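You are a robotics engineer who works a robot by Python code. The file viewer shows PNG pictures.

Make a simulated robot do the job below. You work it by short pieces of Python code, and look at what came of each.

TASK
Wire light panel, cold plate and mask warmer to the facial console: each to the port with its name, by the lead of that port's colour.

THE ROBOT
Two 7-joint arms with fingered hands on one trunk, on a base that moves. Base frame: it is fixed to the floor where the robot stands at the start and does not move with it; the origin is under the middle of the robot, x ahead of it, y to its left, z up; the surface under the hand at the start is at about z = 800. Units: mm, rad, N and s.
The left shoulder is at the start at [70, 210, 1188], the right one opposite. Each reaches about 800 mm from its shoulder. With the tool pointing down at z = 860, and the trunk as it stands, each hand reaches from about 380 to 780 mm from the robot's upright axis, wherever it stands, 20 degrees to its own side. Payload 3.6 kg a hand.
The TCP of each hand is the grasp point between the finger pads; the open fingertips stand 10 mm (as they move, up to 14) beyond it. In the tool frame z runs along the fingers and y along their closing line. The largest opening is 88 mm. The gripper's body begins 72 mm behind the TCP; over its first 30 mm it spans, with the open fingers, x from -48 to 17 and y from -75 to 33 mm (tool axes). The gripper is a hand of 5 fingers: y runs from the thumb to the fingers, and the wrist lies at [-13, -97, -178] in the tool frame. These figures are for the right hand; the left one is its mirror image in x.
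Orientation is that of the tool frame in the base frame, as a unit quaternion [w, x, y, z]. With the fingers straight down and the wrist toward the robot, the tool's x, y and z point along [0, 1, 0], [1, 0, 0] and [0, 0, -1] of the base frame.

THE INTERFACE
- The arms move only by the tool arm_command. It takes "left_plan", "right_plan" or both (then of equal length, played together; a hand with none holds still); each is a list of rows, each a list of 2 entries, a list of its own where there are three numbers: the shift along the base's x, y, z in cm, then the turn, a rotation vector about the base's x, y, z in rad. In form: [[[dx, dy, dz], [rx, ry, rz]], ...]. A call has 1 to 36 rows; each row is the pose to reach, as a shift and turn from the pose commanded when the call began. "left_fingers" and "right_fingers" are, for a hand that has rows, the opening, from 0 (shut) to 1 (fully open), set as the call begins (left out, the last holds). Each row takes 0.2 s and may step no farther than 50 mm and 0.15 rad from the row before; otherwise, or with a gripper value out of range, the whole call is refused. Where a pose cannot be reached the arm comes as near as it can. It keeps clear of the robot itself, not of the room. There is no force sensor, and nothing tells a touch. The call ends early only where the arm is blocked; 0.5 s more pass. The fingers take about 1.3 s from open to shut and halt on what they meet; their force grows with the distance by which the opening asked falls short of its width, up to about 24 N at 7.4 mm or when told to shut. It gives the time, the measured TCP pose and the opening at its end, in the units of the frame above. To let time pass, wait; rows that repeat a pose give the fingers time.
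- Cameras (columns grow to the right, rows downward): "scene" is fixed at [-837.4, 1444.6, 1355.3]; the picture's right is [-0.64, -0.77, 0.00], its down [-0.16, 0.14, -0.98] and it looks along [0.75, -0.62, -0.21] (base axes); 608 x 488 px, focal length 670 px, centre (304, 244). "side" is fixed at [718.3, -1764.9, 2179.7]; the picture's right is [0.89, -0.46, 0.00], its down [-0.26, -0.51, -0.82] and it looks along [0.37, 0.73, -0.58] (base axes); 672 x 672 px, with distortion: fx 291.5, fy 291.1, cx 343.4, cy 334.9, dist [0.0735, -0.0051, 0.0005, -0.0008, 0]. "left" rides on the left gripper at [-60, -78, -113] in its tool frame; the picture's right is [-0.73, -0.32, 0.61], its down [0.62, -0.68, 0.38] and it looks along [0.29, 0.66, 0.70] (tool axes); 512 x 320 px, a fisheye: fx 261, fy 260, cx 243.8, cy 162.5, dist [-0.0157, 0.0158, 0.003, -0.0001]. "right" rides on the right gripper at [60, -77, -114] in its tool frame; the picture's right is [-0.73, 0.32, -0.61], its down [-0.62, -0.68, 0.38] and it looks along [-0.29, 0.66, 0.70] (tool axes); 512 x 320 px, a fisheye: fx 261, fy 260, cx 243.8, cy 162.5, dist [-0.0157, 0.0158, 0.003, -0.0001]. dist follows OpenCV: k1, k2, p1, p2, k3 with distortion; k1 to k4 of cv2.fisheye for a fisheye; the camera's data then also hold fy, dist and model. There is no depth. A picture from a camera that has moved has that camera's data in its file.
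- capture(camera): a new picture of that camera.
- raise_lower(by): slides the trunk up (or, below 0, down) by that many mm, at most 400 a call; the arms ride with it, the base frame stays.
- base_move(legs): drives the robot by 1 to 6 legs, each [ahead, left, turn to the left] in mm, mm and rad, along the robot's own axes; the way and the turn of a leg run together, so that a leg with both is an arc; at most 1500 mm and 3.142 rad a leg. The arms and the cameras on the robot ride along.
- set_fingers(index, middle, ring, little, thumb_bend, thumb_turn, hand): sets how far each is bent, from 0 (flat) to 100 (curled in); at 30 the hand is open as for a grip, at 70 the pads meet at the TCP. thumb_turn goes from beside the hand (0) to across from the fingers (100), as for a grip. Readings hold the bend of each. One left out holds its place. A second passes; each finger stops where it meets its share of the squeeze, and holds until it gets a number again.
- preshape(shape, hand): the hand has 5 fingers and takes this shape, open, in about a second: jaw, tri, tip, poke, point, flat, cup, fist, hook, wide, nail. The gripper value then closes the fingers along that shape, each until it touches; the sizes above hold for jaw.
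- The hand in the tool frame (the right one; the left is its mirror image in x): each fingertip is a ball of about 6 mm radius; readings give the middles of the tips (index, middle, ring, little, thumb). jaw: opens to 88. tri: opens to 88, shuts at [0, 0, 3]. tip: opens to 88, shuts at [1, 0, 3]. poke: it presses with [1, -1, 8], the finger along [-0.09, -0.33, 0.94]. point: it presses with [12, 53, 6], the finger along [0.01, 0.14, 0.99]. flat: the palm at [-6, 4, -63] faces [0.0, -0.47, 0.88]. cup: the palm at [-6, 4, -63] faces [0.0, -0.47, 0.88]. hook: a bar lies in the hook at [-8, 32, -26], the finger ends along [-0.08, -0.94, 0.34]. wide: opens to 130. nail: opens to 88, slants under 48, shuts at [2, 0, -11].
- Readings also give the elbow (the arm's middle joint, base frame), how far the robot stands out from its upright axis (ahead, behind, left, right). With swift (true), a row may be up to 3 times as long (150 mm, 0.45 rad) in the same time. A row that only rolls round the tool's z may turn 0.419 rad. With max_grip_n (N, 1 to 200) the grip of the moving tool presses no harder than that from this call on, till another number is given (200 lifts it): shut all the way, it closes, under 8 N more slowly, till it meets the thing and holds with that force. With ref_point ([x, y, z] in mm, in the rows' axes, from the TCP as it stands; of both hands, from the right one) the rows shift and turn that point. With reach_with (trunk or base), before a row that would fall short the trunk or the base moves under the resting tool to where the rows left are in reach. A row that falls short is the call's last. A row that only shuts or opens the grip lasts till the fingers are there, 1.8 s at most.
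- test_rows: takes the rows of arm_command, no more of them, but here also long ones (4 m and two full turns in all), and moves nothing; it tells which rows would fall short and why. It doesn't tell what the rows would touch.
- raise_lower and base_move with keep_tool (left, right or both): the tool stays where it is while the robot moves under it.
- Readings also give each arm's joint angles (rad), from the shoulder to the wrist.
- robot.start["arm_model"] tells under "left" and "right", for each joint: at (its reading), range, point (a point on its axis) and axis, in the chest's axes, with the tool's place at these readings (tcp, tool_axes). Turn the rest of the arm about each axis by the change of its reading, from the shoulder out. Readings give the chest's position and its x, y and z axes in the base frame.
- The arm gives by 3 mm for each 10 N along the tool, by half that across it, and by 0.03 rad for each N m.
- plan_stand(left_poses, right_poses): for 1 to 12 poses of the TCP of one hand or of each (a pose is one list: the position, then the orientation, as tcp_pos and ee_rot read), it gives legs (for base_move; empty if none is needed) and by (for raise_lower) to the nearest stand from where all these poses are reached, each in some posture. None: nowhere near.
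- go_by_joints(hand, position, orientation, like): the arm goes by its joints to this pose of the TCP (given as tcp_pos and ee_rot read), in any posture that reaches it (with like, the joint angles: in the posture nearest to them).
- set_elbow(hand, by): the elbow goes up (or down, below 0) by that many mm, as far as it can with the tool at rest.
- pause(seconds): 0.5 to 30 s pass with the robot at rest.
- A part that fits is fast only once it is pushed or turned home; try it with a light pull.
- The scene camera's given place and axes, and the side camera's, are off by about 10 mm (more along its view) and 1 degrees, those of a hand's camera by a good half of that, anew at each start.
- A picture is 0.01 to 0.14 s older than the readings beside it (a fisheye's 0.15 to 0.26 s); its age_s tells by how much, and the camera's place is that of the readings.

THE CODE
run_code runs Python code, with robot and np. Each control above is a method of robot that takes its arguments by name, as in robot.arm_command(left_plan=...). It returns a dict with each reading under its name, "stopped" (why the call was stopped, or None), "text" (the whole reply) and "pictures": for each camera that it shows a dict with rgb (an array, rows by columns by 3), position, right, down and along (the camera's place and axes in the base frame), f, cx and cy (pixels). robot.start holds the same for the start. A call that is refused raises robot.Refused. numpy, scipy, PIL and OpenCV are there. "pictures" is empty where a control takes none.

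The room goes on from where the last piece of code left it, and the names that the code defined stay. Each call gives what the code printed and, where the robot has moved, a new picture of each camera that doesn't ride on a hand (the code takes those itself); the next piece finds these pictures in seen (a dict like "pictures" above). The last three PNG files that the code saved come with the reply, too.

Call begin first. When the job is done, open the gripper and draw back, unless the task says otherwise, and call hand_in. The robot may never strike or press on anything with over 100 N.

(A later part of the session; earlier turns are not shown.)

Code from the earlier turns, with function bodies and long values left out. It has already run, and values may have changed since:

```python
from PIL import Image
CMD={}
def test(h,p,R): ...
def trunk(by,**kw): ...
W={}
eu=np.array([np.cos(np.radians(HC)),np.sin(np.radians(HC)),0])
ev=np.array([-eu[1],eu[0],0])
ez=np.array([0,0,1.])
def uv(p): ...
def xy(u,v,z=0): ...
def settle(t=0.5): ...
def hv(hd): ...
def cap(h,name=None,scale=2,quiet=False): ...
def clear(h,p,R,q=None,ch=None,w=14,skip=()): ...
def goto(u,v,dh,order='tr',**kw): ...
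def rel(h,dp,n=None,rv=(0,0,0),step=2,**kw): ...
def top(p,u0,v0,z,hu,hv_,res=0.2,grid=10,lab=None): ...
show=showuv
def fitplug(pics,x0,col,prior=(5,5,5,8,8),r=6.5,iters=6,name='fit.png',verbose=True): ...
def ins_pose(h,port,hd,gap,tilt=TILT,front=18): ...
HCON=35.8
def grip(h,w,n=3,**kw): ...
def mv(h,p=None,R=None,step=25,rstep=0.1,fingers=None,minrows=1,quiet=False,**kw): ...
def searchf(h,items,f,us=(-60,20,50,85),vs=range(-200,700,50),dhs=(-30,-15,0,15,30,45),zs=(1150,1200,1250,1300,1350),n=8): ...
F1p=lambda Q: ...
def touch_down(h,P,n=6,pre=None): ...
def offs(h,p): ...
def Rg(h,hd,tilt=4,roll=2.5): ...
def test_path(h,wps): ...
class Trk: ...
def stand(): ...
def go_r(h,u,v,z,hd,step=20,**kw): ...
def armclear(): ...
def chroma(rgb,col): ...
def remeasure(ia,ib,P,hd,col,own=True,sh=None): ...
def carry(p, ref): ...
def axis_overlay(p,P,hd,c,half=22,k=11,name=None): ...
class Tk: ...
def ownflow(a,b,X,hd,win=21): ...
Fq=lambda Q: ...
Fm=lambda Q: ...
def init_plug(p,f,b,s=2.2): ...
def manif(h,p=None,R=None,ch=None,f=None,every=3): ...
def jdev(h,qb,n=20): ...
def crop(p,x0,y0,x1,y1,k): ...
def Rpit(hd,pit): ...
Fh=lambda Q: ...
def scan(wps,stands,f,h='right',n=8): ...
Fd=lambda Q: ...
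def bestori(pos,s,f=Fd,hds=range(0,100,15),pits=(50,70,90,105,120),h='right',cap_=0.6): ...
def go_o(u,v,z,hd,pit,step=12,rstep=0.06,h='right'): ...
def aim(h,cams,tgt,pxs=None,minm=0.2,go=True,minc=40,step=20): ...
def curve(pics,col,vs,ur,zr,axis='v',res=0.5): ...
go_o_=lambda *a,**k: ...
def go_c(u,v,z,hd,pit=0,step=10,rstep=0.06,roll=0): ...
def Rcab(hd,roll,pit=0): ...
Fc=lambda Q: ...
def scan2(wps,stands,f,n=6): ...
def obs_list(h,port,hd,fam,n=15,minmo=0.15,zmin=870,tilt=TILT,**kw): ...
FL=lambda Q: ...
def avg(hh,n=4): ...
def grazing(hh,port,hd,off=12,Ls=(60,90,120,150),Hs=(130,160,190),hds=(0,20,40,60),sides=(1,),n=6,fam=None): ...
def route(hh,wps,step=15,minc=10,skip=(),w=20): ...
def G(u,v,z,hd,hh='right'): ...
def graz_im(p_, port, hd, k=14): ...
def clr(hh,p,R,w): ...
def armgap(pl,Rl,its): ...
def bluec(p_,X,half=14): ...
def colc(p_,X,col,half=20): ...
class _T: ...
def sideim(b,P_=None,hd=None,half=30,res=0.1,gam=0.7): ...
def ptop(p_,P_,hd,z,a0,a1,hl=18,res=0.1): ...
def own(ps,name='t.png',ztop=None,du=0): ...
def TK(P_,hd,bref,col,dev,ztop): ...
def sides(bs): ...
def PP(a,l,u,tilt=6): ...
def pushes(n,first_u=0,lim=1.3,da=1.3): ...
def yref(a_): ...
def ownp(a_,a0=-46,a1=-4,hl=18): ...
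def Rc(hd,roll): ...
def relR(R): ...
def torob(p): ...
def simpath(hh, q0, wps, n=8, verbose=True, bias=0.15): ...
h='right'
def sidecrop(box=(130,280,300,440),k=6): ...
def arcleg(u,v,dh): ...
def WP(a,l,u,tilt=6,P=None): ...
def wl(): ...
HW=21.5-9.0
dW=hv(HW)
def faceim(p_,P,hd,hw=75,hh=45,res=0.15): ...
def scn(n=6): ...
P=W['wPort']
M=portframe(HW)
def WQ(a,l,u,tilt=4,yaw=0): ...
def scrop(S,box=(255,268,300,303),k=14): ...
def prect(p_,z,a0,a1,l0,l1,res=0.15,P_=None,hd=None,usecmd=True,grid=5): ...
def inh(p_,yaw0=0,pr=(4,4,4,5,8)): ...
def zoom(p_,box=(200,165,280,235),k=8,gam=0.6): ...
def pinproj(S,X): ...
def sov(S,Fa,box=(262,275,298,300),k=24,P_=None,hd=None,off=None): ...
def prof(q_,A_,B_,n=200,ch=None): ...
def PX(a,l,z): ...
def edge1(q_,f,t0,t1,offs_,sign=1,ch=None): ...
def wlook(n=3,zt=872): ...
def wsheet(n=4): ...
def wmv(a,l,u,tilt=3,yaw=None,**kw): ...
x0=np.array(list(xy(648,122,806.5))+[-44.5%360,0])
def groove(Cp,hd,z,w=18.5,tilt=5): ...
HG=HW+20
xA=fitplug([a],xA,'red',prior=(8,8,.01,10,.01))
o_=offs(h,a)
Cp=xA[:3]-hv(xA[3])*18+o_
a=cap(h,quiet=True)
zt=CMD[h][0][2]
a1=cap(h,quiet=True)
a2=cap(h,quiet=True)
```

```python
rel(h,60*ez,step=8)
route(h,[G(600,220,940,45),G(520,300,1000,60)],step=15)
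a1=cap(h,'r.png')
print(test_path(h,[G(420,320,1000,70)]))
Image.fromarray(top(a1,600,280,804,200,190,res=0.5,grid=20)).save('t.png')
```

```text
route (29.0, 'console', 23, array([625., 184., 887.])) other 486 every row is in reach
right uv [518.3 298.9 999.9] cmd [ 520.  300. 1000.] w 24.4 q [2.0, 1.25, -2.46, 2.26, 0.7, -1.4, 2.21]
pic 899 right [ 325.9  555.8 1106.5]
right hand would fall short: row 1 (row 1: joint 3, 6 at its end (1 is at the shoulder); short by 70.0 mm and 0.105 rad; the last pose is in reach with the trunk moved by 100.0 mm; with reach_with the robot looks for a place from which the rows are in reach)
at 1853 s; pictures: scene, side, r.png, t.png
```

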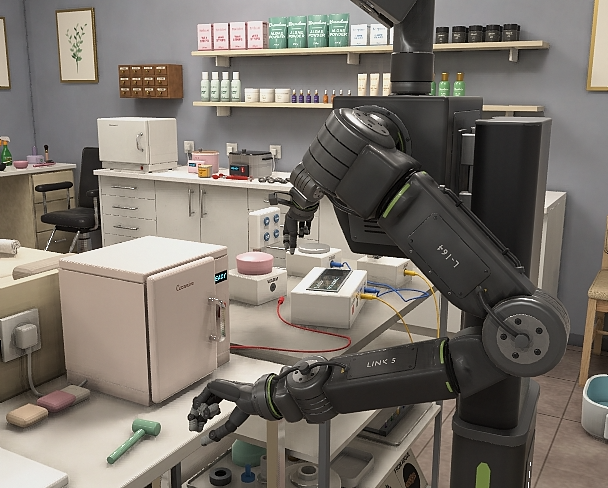

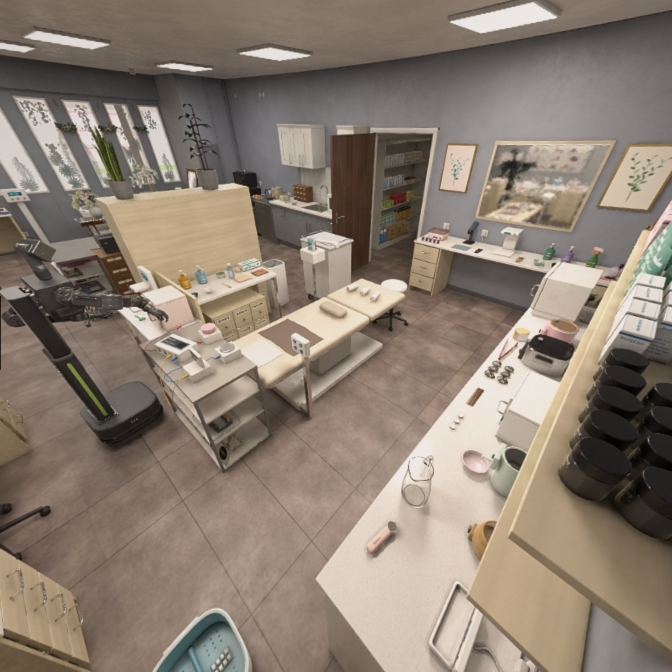

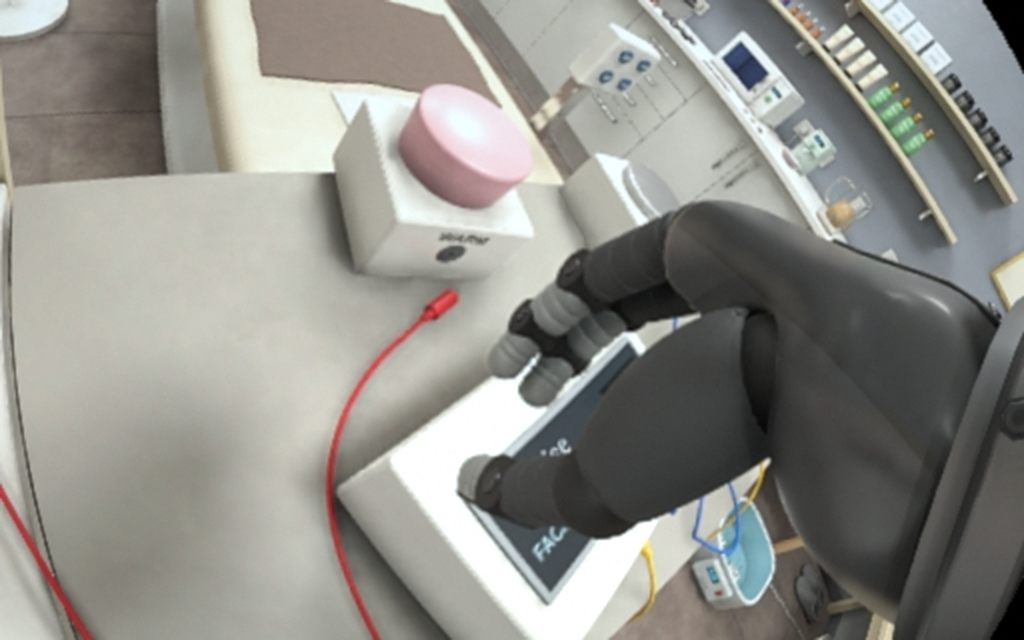

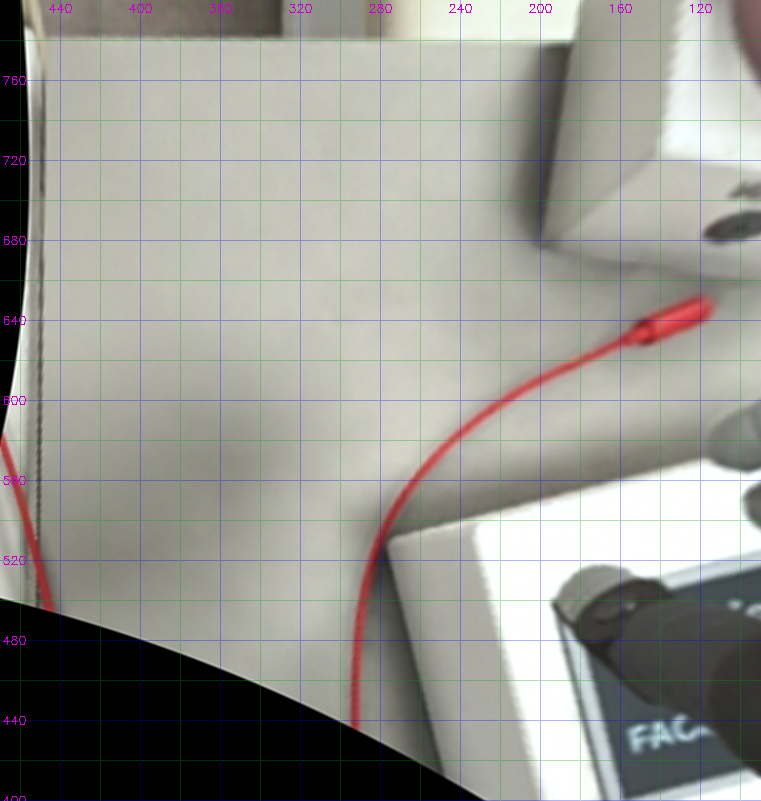

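```python
trunk(120,keep_tool='right'); show(h)
goto(-50,700,0,keep_tool='right'); show(h)
route(h,[(xy(470,380,1000),Rcab(95,0))],step=15)
a1=cap(h,'r.png')
Image.fromarray(top(a1,560,380,804,200,170,res=0.5,grid=20)).save('t.png')
```

```text
trunk None [-171.3, 613.5, 1396.6]
right uv [518.5 299.5 998.9] cmd None w 24.4 q [1.64, 1.03, -2.5, 2.02, 0.48, -1.23, 2.52]
base None [-299.7, 632.7, 0.374]
 at uv [-47.  698.5] dh -0.07137846210721221
right uv [518.3 302.5 998.5] cmd None w 24.4 q [1.59, 0.82, -2.41, 1.47, 0.76, -0.89, 2.19]
route (90.0, 'cabinet', 35, array([506., 322., 999.])) other 469 every row is in reach
right uv [ 470.8  379.9 1002.2] cmd [ 470.  380. 1000.] w 24.4 q [1.44, 1.02, -2.14, 1.78, 0.49, -0.83, 1.7]
pic 900 right [ 214.5  578.4 1108.7]
at 1861 s; pictures: scene, side, r.png, t.png
```

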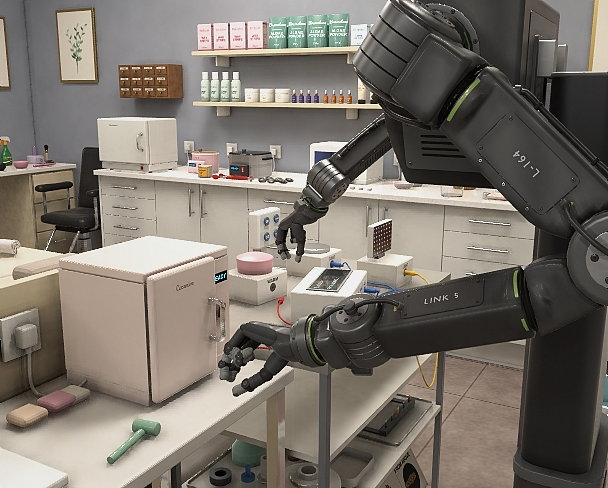

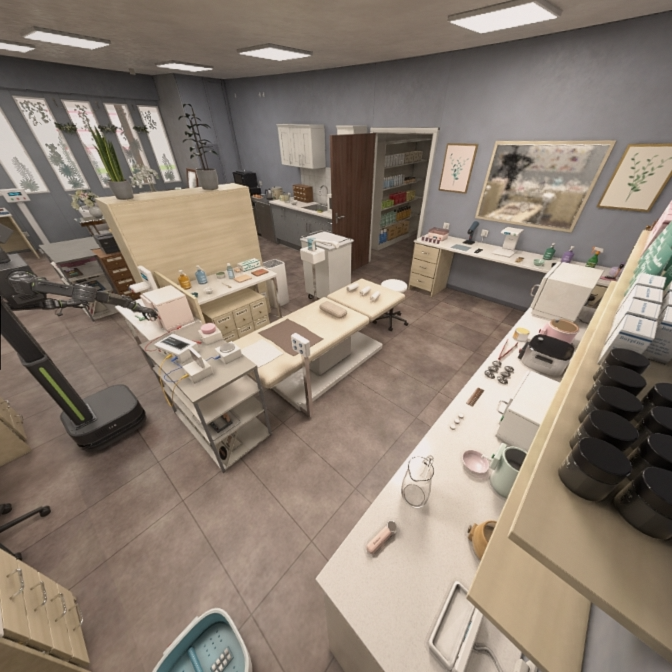

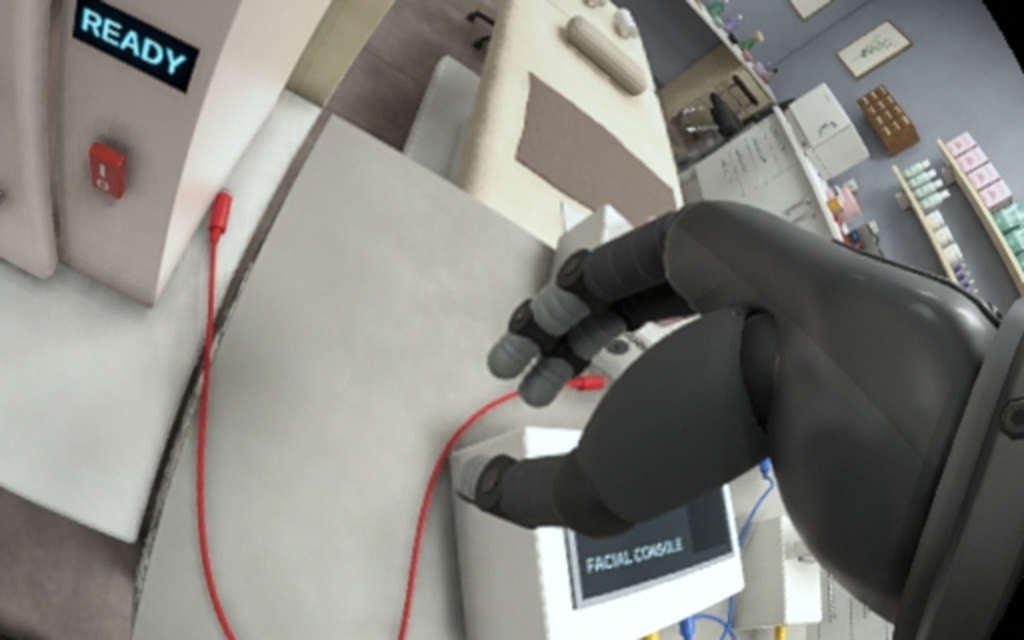

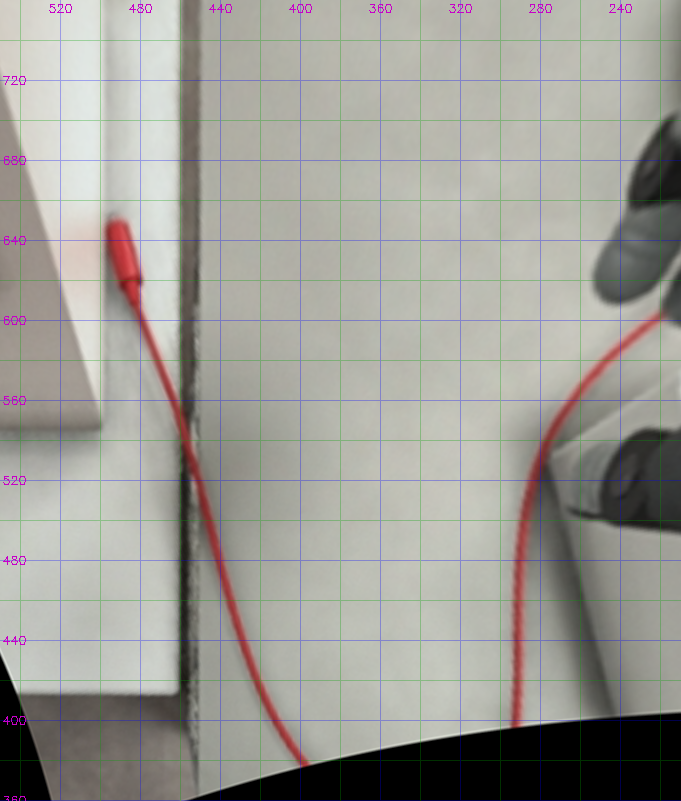

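```python
print(uv(W['cRed']),uv(W['cYel']))
items=[(xy(610,340,810),Rg(h,22)),(xy(500,335,850),Rg(h,26)),(xy(350,290,850),Rg(h,32)),ins_pose(h,W['cRed'],HCON,30,4),ins_pose(h,W['cRed'],HCON,0,6)]
res=searchf(h,items,Fm,us=(-30,0,30,60),vs=range(600,950,50),dhs=(-10,0,10,20),zs=(1200,1260,1320,1380),n=12); res=None
```

```text
[395.3 205.  841.1] [424.   92.5 840. ]
(0.45, (0, 900, 20, 1200), [0.45, 0.62, 0.54, 0.66, 0.71], [1.2, 1.2, -2.0, 0.8, 1.2, -1.0, 1.9])
(0.43, (-30, 900, 20, 1200), [0.43, 0.52, 0.61, 0.73, 0.76], [1.1, 1.0, -1.9, 0.5, 1.3, -0.9, 1.7])
(0.41, (30, 900, 20, 1200), [0.41, 0.58, 0.49, 0.57, 0.6], [1.2, 1.3, -1.9, 1.0, 1.0, -1.0, 2.1])
(0.38, (-30, 850, 20, 1200), [0.38, 0.44, 0.54, 0.65, 0.68], [1.3, 1.1, -2.0, 0.8, 1.2, -1.0, 2.0])
(0.37, (60, 900, 10, 1260), [0.5, 0.37, 0.48, 0.57, 0.56], [1.2, 1.0, -2.0, 0.9, 1.1, -0.9, 2.1])
(0.37, (60, 900, 10, 1200), [0.37, 0.47, 0.58, 0.67, 0.7], [1.4, 1.2, -2.1, 1.1, 1.0, -1.0, 2.1])
(0.36, (30, 900, 10, 1260), [0.53, 0.36, 0.51, 0.74, 0.73], [1.1, 0.9, -2.0, 0.6, 1.2, -0.9, 1.9])
(0.36, (0, 850, 20, 1200), [0.36, 0.49, 0.52, 0.6, 0.63], [1.4, 1.2, -2.2, 1.0, 1.1, -1.0, 2.1])
(0.34, (30, 850, 20, 1260), [0.47, 0.43, 0.35, 0.34, 0.36], [1.1, 1.2, -2.1, 1.0, 1.1, -0.9, 2.3])
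(0.34, (30, 850, 20, 1200), [0.34, 0.45, 0.47, 0.52, 0.56], [1.4, 1.3, -2.2, 1.2, 1.0, -1.1, 2.2])
(0.33, (60, 900, 0, 1260), [0.48, 0.33, 0.54, 0.88, 0.56], [1.2, 0.7, -2.0, 0.6, 1.1, -0.9, 2.0])
(0.33, (0, 850, 20, 1260), [0.48, 0.33, 0.37, 0.37, 0.45], [1.1, 1.0, -2.1, 0.8, 1.2, -0.9, 2.1])
at 1861 s; pictures: none, as the robot has not moved
```

```python
grip(h,18,n=3)
route(h,[(xy(385,335,900),Rcab(95,0))],step=15)
a1=cap(h,'r.png')
Image.fromarray(top(a1,400,345,802,90,110,res=0.25,grid=10)).save('t.png')
```

```text
grip 18.2 [62.0, 62.0, 95.0, 96.0, 61.0, 100.0] [7.7, 14.5, 3.1] [-6.4, 14.1, 3.3] [0.4, -14.7, 1.8]
route (59.0, 'console', 23, array([385., 335., 900.])) other 467 every row is in reach
right uv [384.8 334.3 899.7] cmd [385. 335. 900.] w 18.2 q [1.11, 1.1, -2.13, 1.7, 0.03, -0.72, 2.02]
pic 901 right [ 152.2  505.8 1005.9]
at 1865 s; pictures: scene, side, r.png, t.png
```

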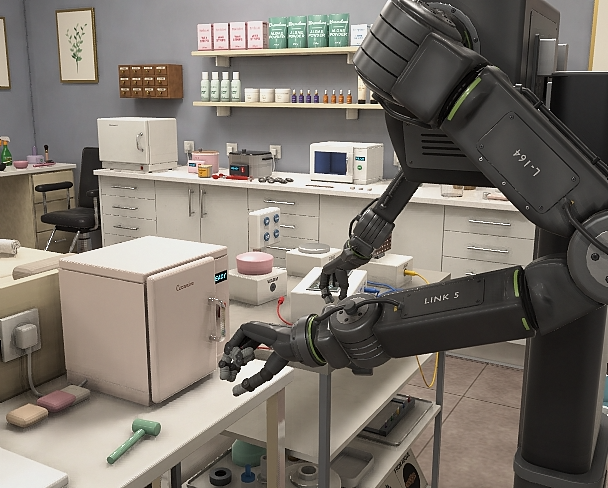

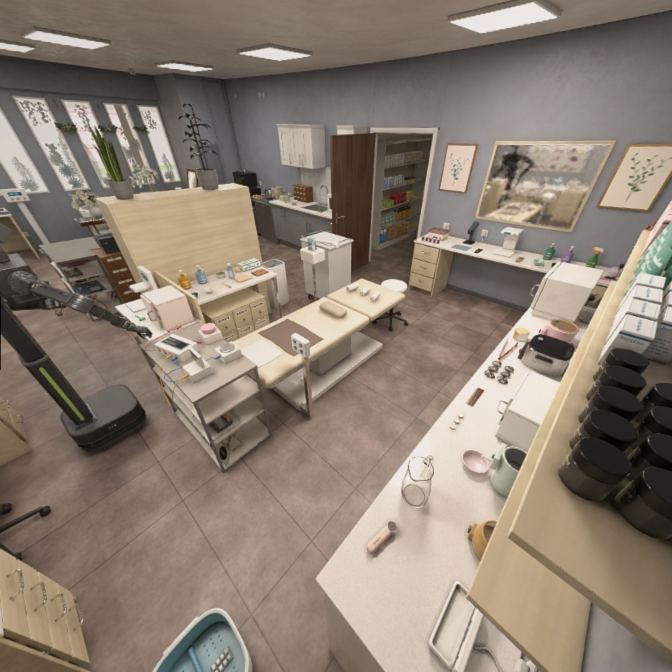

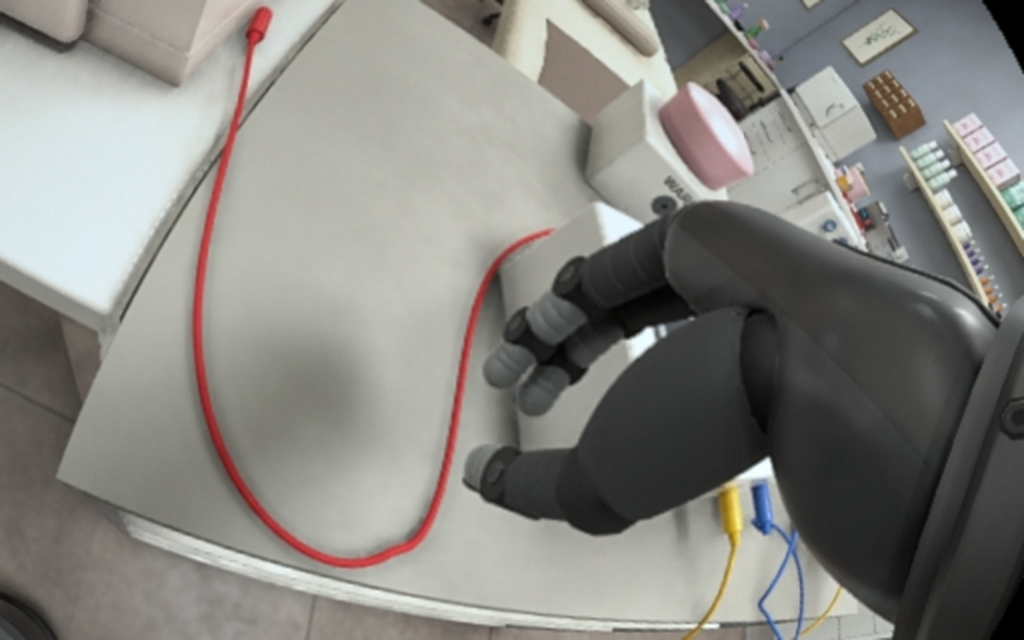

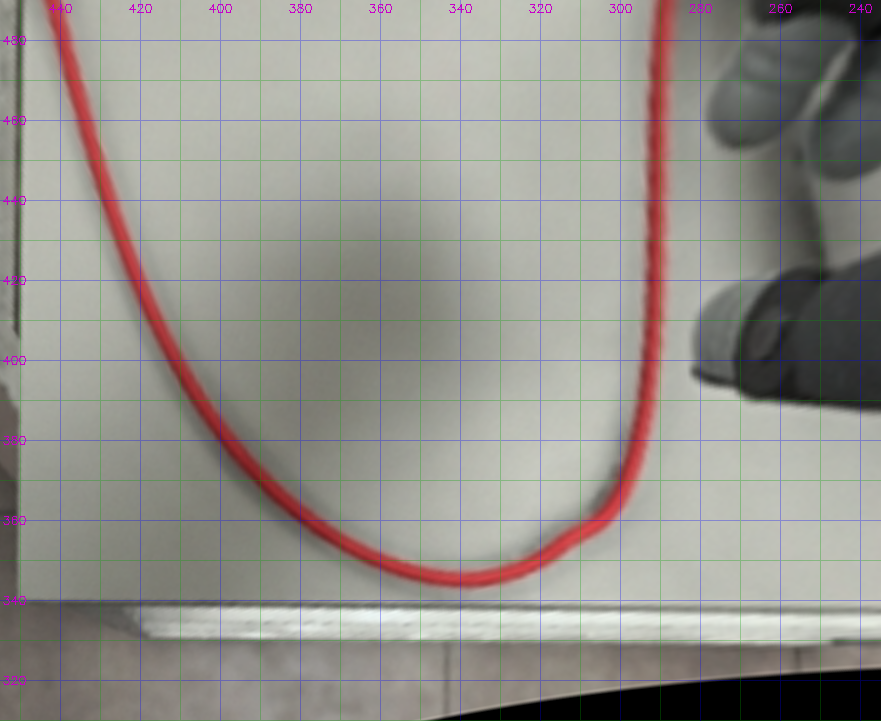

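```python
Rh=Rg(h,105,tilt=0,roll=0)
print(test_path(h,[(xy(346,338,825),Rh),(xy(346,338,810),Rh),(xy(292,335,810),Rh),(xy(295,335,795),Rh)]))
mv(h,xy(347,338,822),Rh,step=8); mv(h,xy(347,338,813),Rh,step=2); settle()
touch_down(h,xy(345,360,802),n=5)
b0=cap(h,quiet=True)
rel(h,0.7*ez,n=1)
rel(h,-28*eu,step=2.5); b1=cap(h,quiet=True)
rel(h,-26*eu-2*ev,step=2.5); settle(); b2=cap(h,'r.png'); show(h)
Image.fromarray(np.hstack([top(x,335,340,802,50,60,res=0.28,grid=10) for x in (b0,b1,b2)])).save('t.png')
```

```text
every row is in reach
right uv [346.7 337.6 823.1] cmd [347. 338. 822.] w 18.2 q [0.86, 1.0, -2.08, 1.48, -0.35, -0.58, 2.25]
right uv [348.1 338.3 814.3] cmd [347. 338. 813.] w 18.2 q [0.83, 0.97, -2.06, 1.44, -0.37, -0.57, 2.27]
 cmd z 812.0 read 812.7 moved 1.36 (0.41, -2.14)
 cmd z 811.0 read 812.2 moved 0.72 (-0.77, -2.89)
 cmd z 810.0 read 810.6 moved 0.73 (0.68, -0.41)
 cmd z 809.0 read 809.9 moved 0.07 (0.07, -0.04)
pic 909 right [ 56.5 455.8 917. ]
right uv [292.6 333.8 811.2] cmd [293.  336.  809.7] w 18.9 q [0.74, 1.05, -2.05, 1.54, -0.51, -0.66, 2.35]
at 1879 s; pictures: scene, side, r.png, t.png
```

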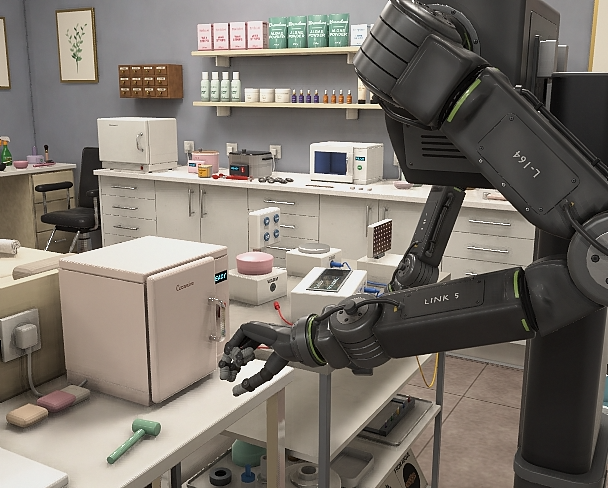

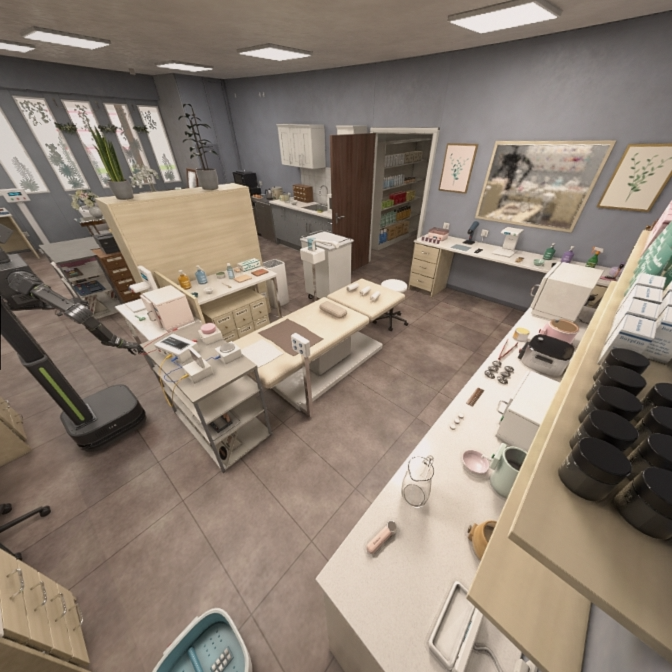

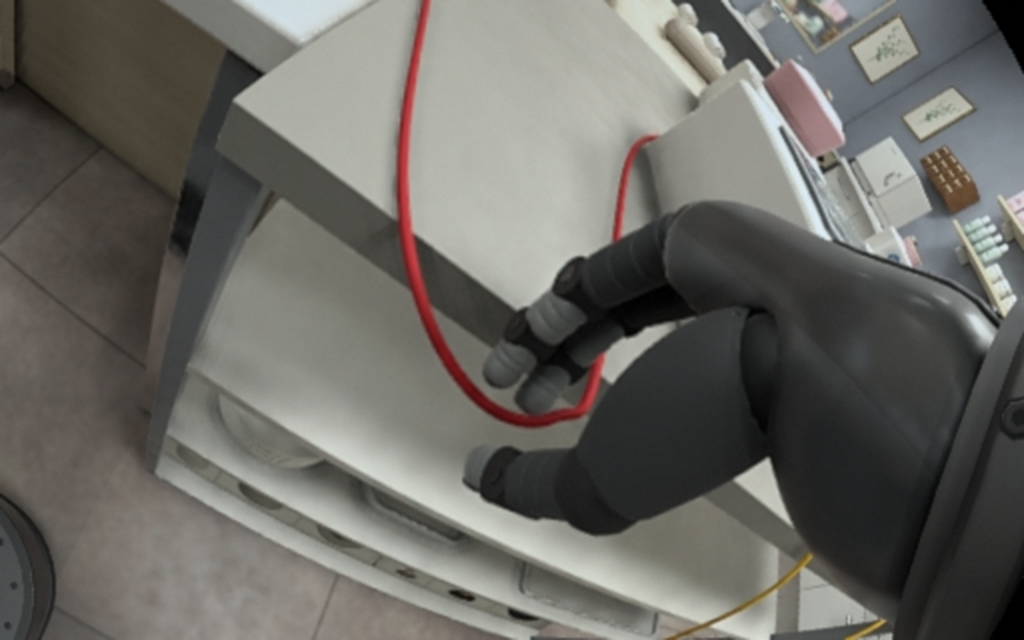

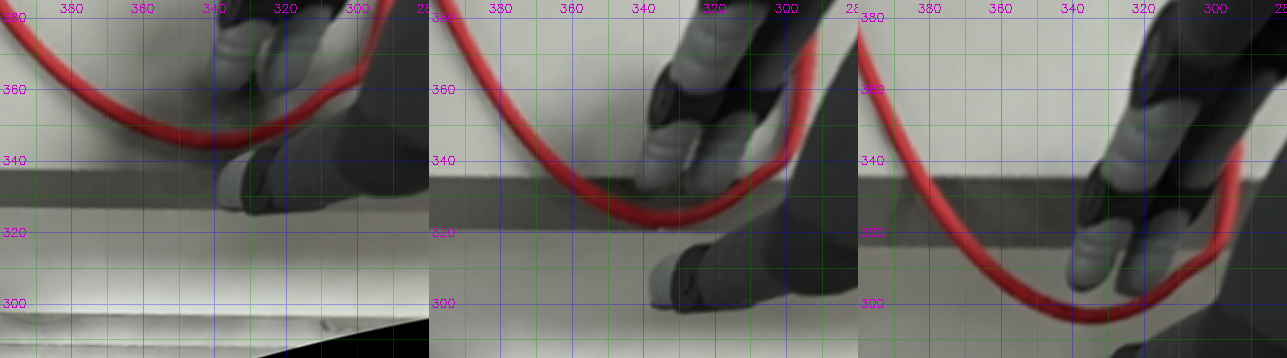

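```python
rel(h,5.5*eu+2*ev,step=2); c0=cap(h,quiet=True)
rel(h,-7*ez,step=2); c1=cap(h,quiet=True)
rel(h,-6.5*ez,step=2); c2=cap(h,quiet=True); show(h)
Image.fromarray(np.hstack([top(x,315,335,802,40,45,res=0.22,grid=10) for x in (c0,c1,c2)])).save('t.png')
```

```text
right uv [297.7 339.  797.5] cmd [298.5 338.  796.2] w 18.9 q [0.73, 0.99, -2.06, 1.48, -0.52, -0.65, 2.39]
at 1883 s; pictures: scene, side, t.png
```

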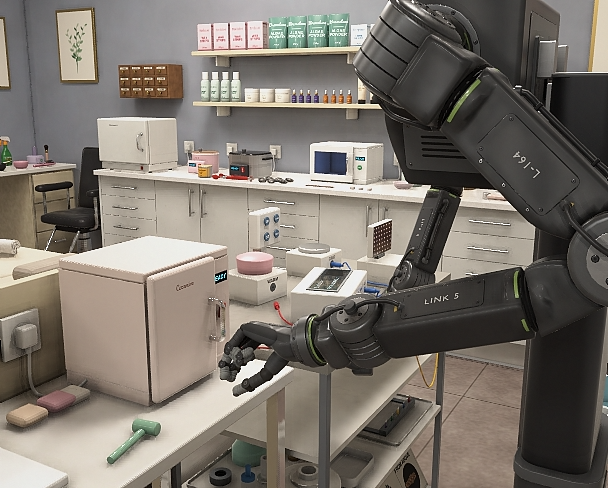

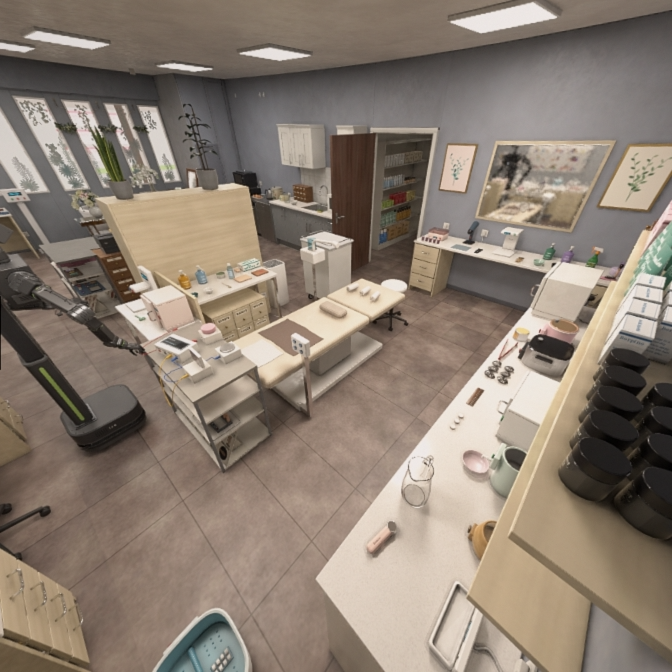

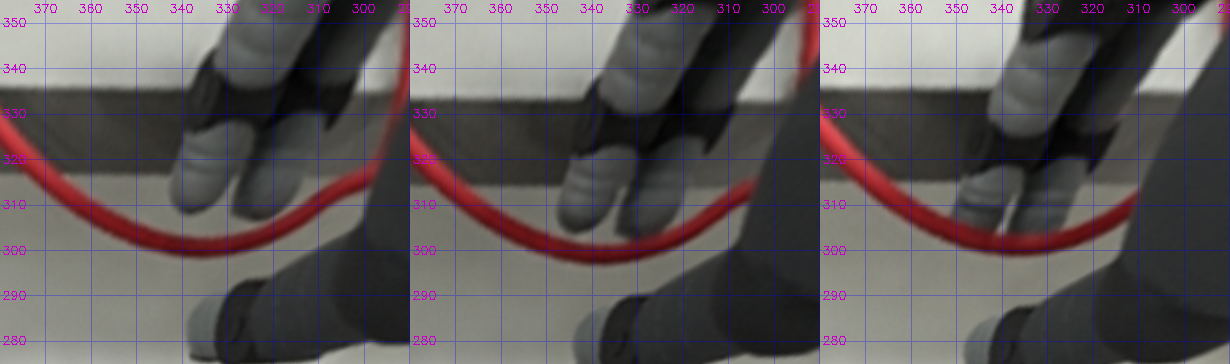

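```python
rel(h,-1.5*ez,n=2)
grip(h,0,n=8,max_grip_n=12); e1=cap(h,quiet=True)
rel(h,20*ez,step=4); e2=cap(h,quiet=True)
rel(h,40*ez,step=5); e3=cap(h,'r.png'); show(h)
Image.fromarray(np.hstack([zoom(x,(180,140,320,260),3,0.8) for x in (e1,e2,e3)])).save('t.png')
```

```text
grip 0.0 [71.0, 73.0, 100.0, 100.0, 70.0, 100.0] [9.0, 0.0, 2.9] [-8.1, -3.5, 2.2] [1.7, 1.5, 2.5]
pic 915 right [ 63.9 460.2 960.7]
right uv [300.4 337.  855.5] cmd [298.5 338.  854.7] w 0.0 q [0.87, 1.16, -2.11, 1.73, -0.4, -0.69, 2.21]
at 1890 s; pictures: scene, side, r.png, t.png
```

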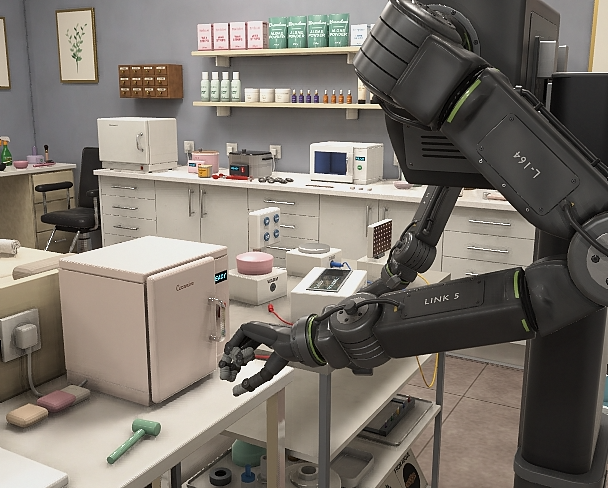

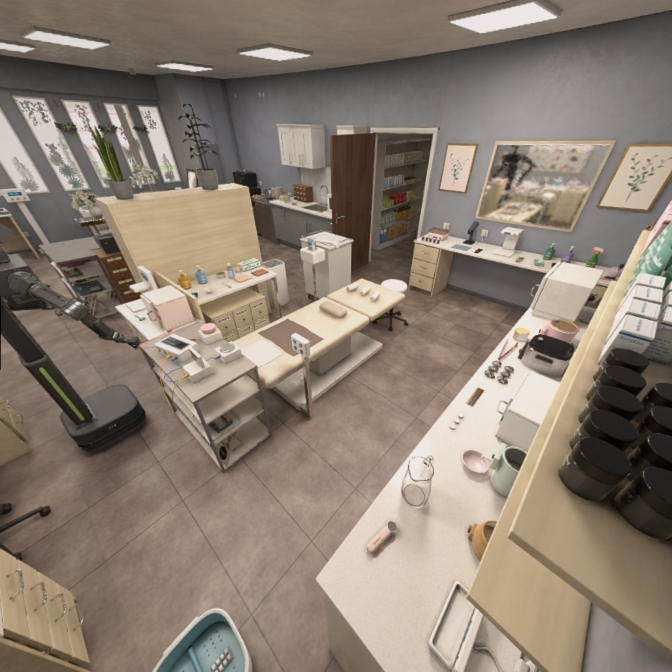

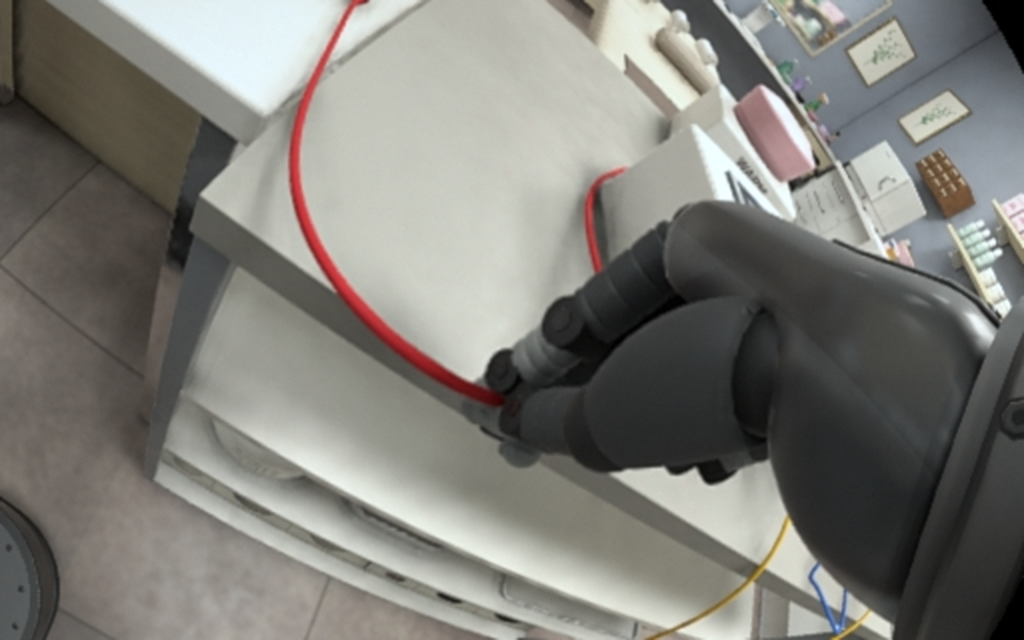

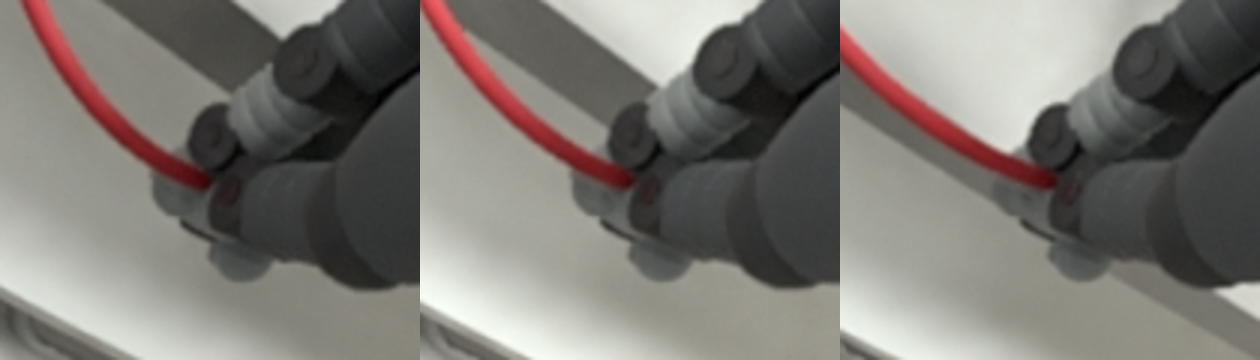

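```python
wp=[(380,345,960,103,0),(480,355,1060,102,0),(560,360,1130,102,0)]
print(test_path(h,[(xy(*w[:3]),Rcab(w[3],w[4])) for w in wp+[(600,335,1240,102,10)]]))
for w in wp: go_c(*w[:4],roll=w[4],step=6,rstep=0.04)
a1=cap(h,quiet=True)
go_c(585,345,1190,102,roll=3,step=3); a2=cap(h,quiet=True)
go_c(600,330,1240,102,roll=8,step=3); settle(3); a3=cap(h,quiet=True)
Image.fromarray(np.vstack([np.hstack([a1['rgb'],a2['rgb']]),np.hstack([a3['rgb'],a3['rgb']*0])])).save('r.png')
```

```text
every row is in reach
right uv [379.8 344.4 961.2] cmd [380. 345. 960.] w 0.0 q [1.23, 1.26, -2.11, 1.91, 0.14, -0.7, 1.73]
right uv [ 479.7  353.3 1060.7] cmd [ 480.  355. 1060.] w 0.0 q [1.57, 1.17, -2.1, 1.82, 0.7, -0.76, 1.32]
right uv [ 559.1  359.2 1131.7] cmd [ 560.  360. 1130.] w 0.0 q [1.7, 1.0, -2.05, 1.57, 1.06, -0.78, 1.04]
right uv [ 586.4  344.9 1190.1] cmd [ 585.  345. 1190.] w 0.0 q [1.83, 0.99, -2.06, 1.51, 1.18, -0.8, 0.92]
right uv [ 599.4  328.8 1240.5] cmd [ 600.  330. 1240.] w 0.0 q [1.89, 1.02, -2.01, 1.5, 1.17, -0.81, 0.87]
at 1917 s; pictures: scene, side, r.png
```

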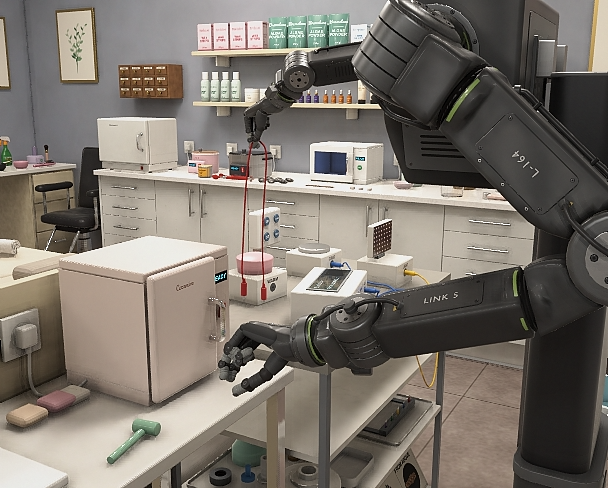

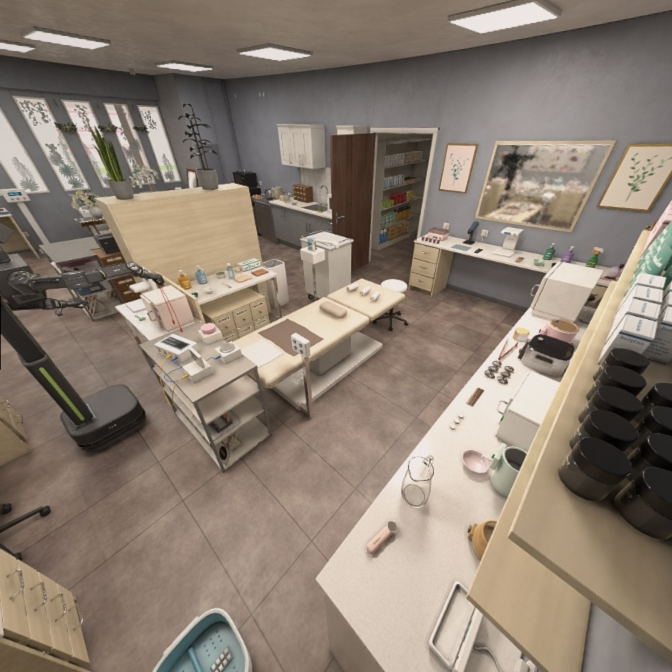

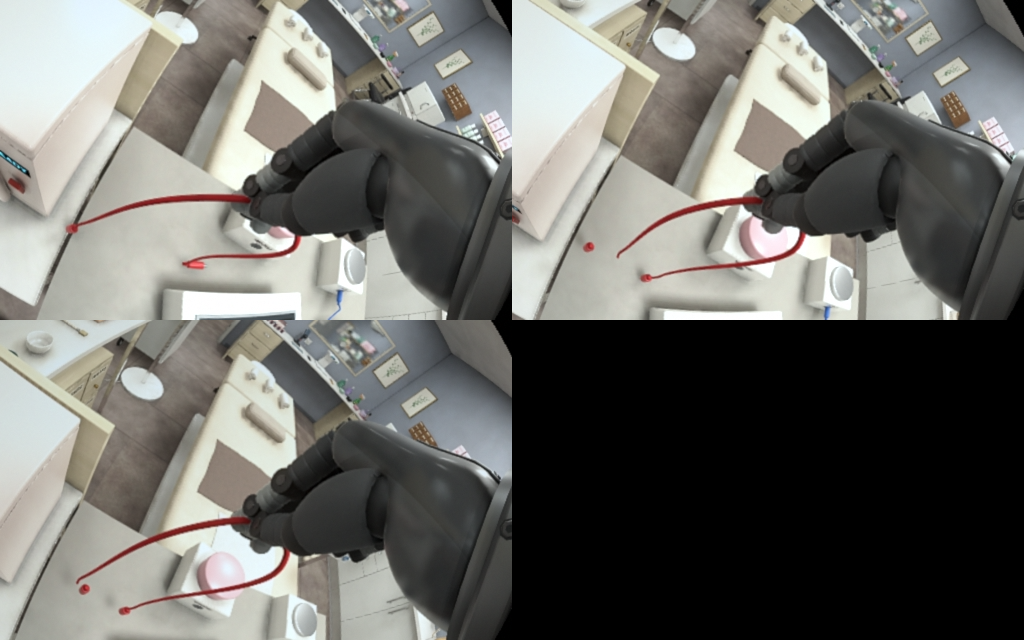

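```python
go_c(640,315,1235,102,roll=15,step=5,rstep=0.04)
goto(45,635,0,keep_tool='right')
wp=[(800,312,1225,105,22),(830,312,1210,105,19)]
print(test_path(h,[(xy(*w[:3]),Rcab(w[3],w[4])) for w in wp+[(830,312,1145,105,16)]]))
for w in wp: go_c(*w[:4],roll=w[4],step=5,rstep=0.04)
settle(5)
a1=cap(h,quiet=True)
Image.fromarray(a1['rgb']).resize((1024,640),Image.LANCZOS).save('r.png')
sidecrop((130,280,240,380),9).save('s.png')
```

```text
right uv [ 640.6  314.9 1235.6] cmd [ 640.  315. 1235.] w 0.0 q [1.81, 0.96, -1.99, 1.35, 1.07, -0.67, 0.9]
base None [-192.9, 609.3, 0.382]
 at uv [ 43.8 637.6] dh 0.386987773997447
every row is in reach
right uv [ 801.6  311.9 1223.3] cmd [ 800.  312. 1225.] w 0.0 q [1.7, 0.73, -1.97, 1.13, 0.9, -0.53, 1.08]
right uv [ 830.7  309.9 1209.8] cmd [ 830.  312. 1210.] w 0.0 q [1.64, 0.57, -1.97, 0.81, 1.26, -0.46, 0.73]
at 1940 s; pictures: scene, side, r.png, s.png
```

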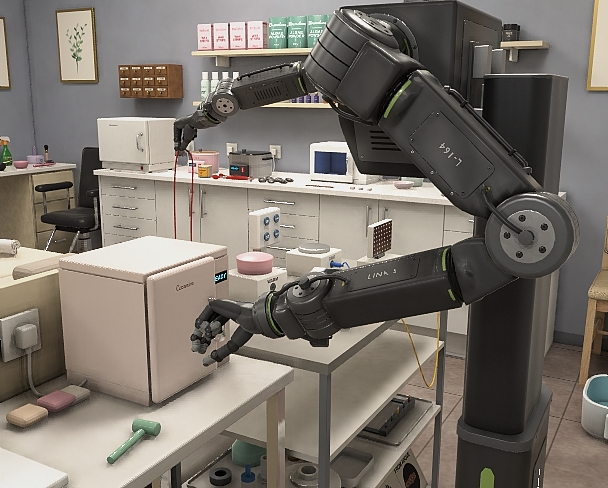

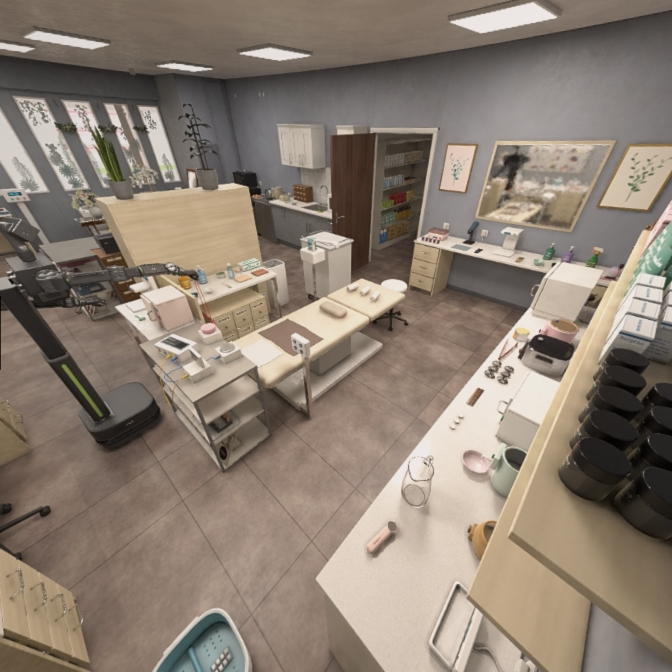

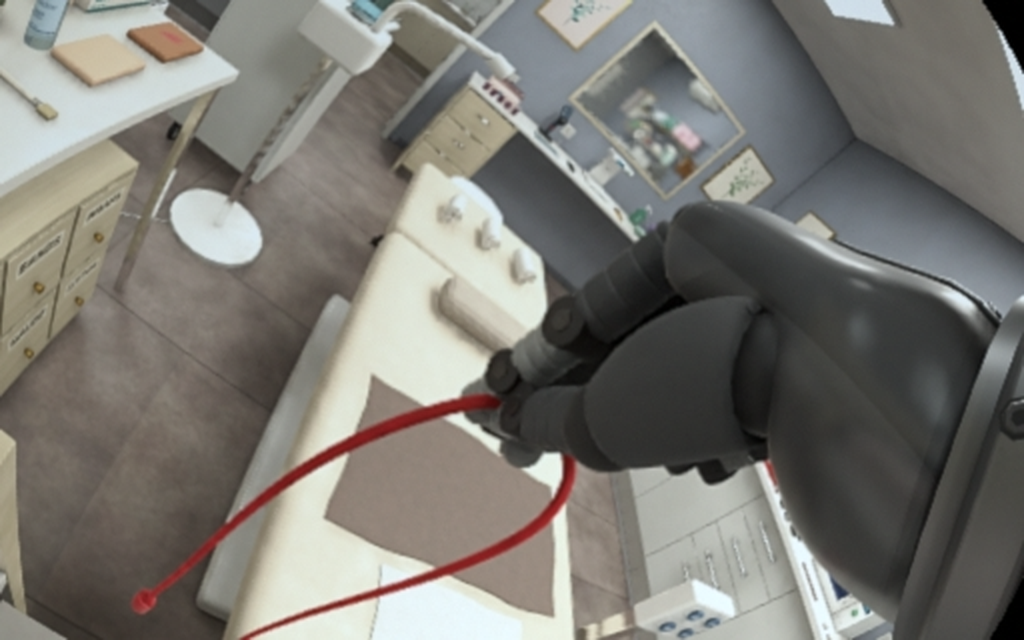

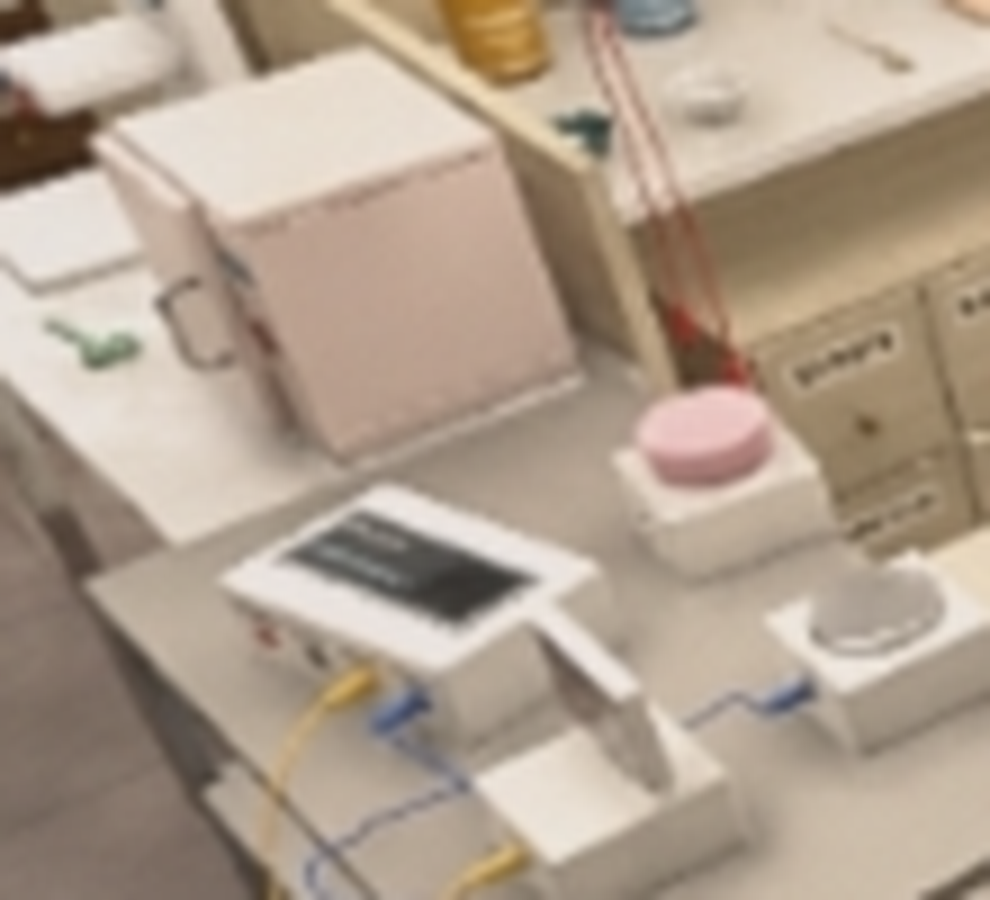

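```python
go_c(828,312,1143,105,roll=16,step=3,rstep=0.04)
go_c(785,312,1143,105,roll=5,step=3,rstep=0.04); a1=cap(h,quiet=True)
go_c(700,312,1130,103,roll=0,step=5,rstep=0.04)
go_c(607,314,1088,100,roll=-3,step=5,rstep=0.04); a2=cap(h,quiet=True)
go_c(520,318,1015,97,roll=0,step=5,rstep=0.04)
a3=cap(h,'r.png')
Image.fromarray(np.hstack([top(x,740,315,806,90,80,res=0.4,grid=20) for x in (a1,a2,a3)])).save('t.png')
```

```text
right uv [ 829.5  310.1 1140.9] cmd [ 828.  312. 1143.] w 0.0 q [1.48, 0.48, -1.9, 0.62, 1.37, -0.41, 0.56]
right uv [ 786.1  311.3 1141.8] cmd [ 785.  312. 1143.] w 0.0 q [1.57, 0.59, -1.95, 0.83, 1.46, -0.62, 0.55]
right uv [ 701.4  311.1 1129.2] cmd [ 700.  312. 1130.] w 0.0 q [1.7, 0.83, -2.1, 1.34, 1.2, -0.71, 0.96]
right uv [ 608.4  313.4 1088.4] cmd [ 607.  314. 1088.] w 0.0 q [1.67, 1.04, -2.11, 1.72, 0.92, -0.82, 1.26]
right uv [ 521.6  316.  1015.4] cmd [ 520.  318. 1015.] w 0.0 q [1.43, 1.16, -2.13, 1.96, 0.41, -0.88, 1.69]
pic 922 right [ 283.   536.6 1119.8]
at 1964 s; pictures: scene, side, r.png, t.png
```

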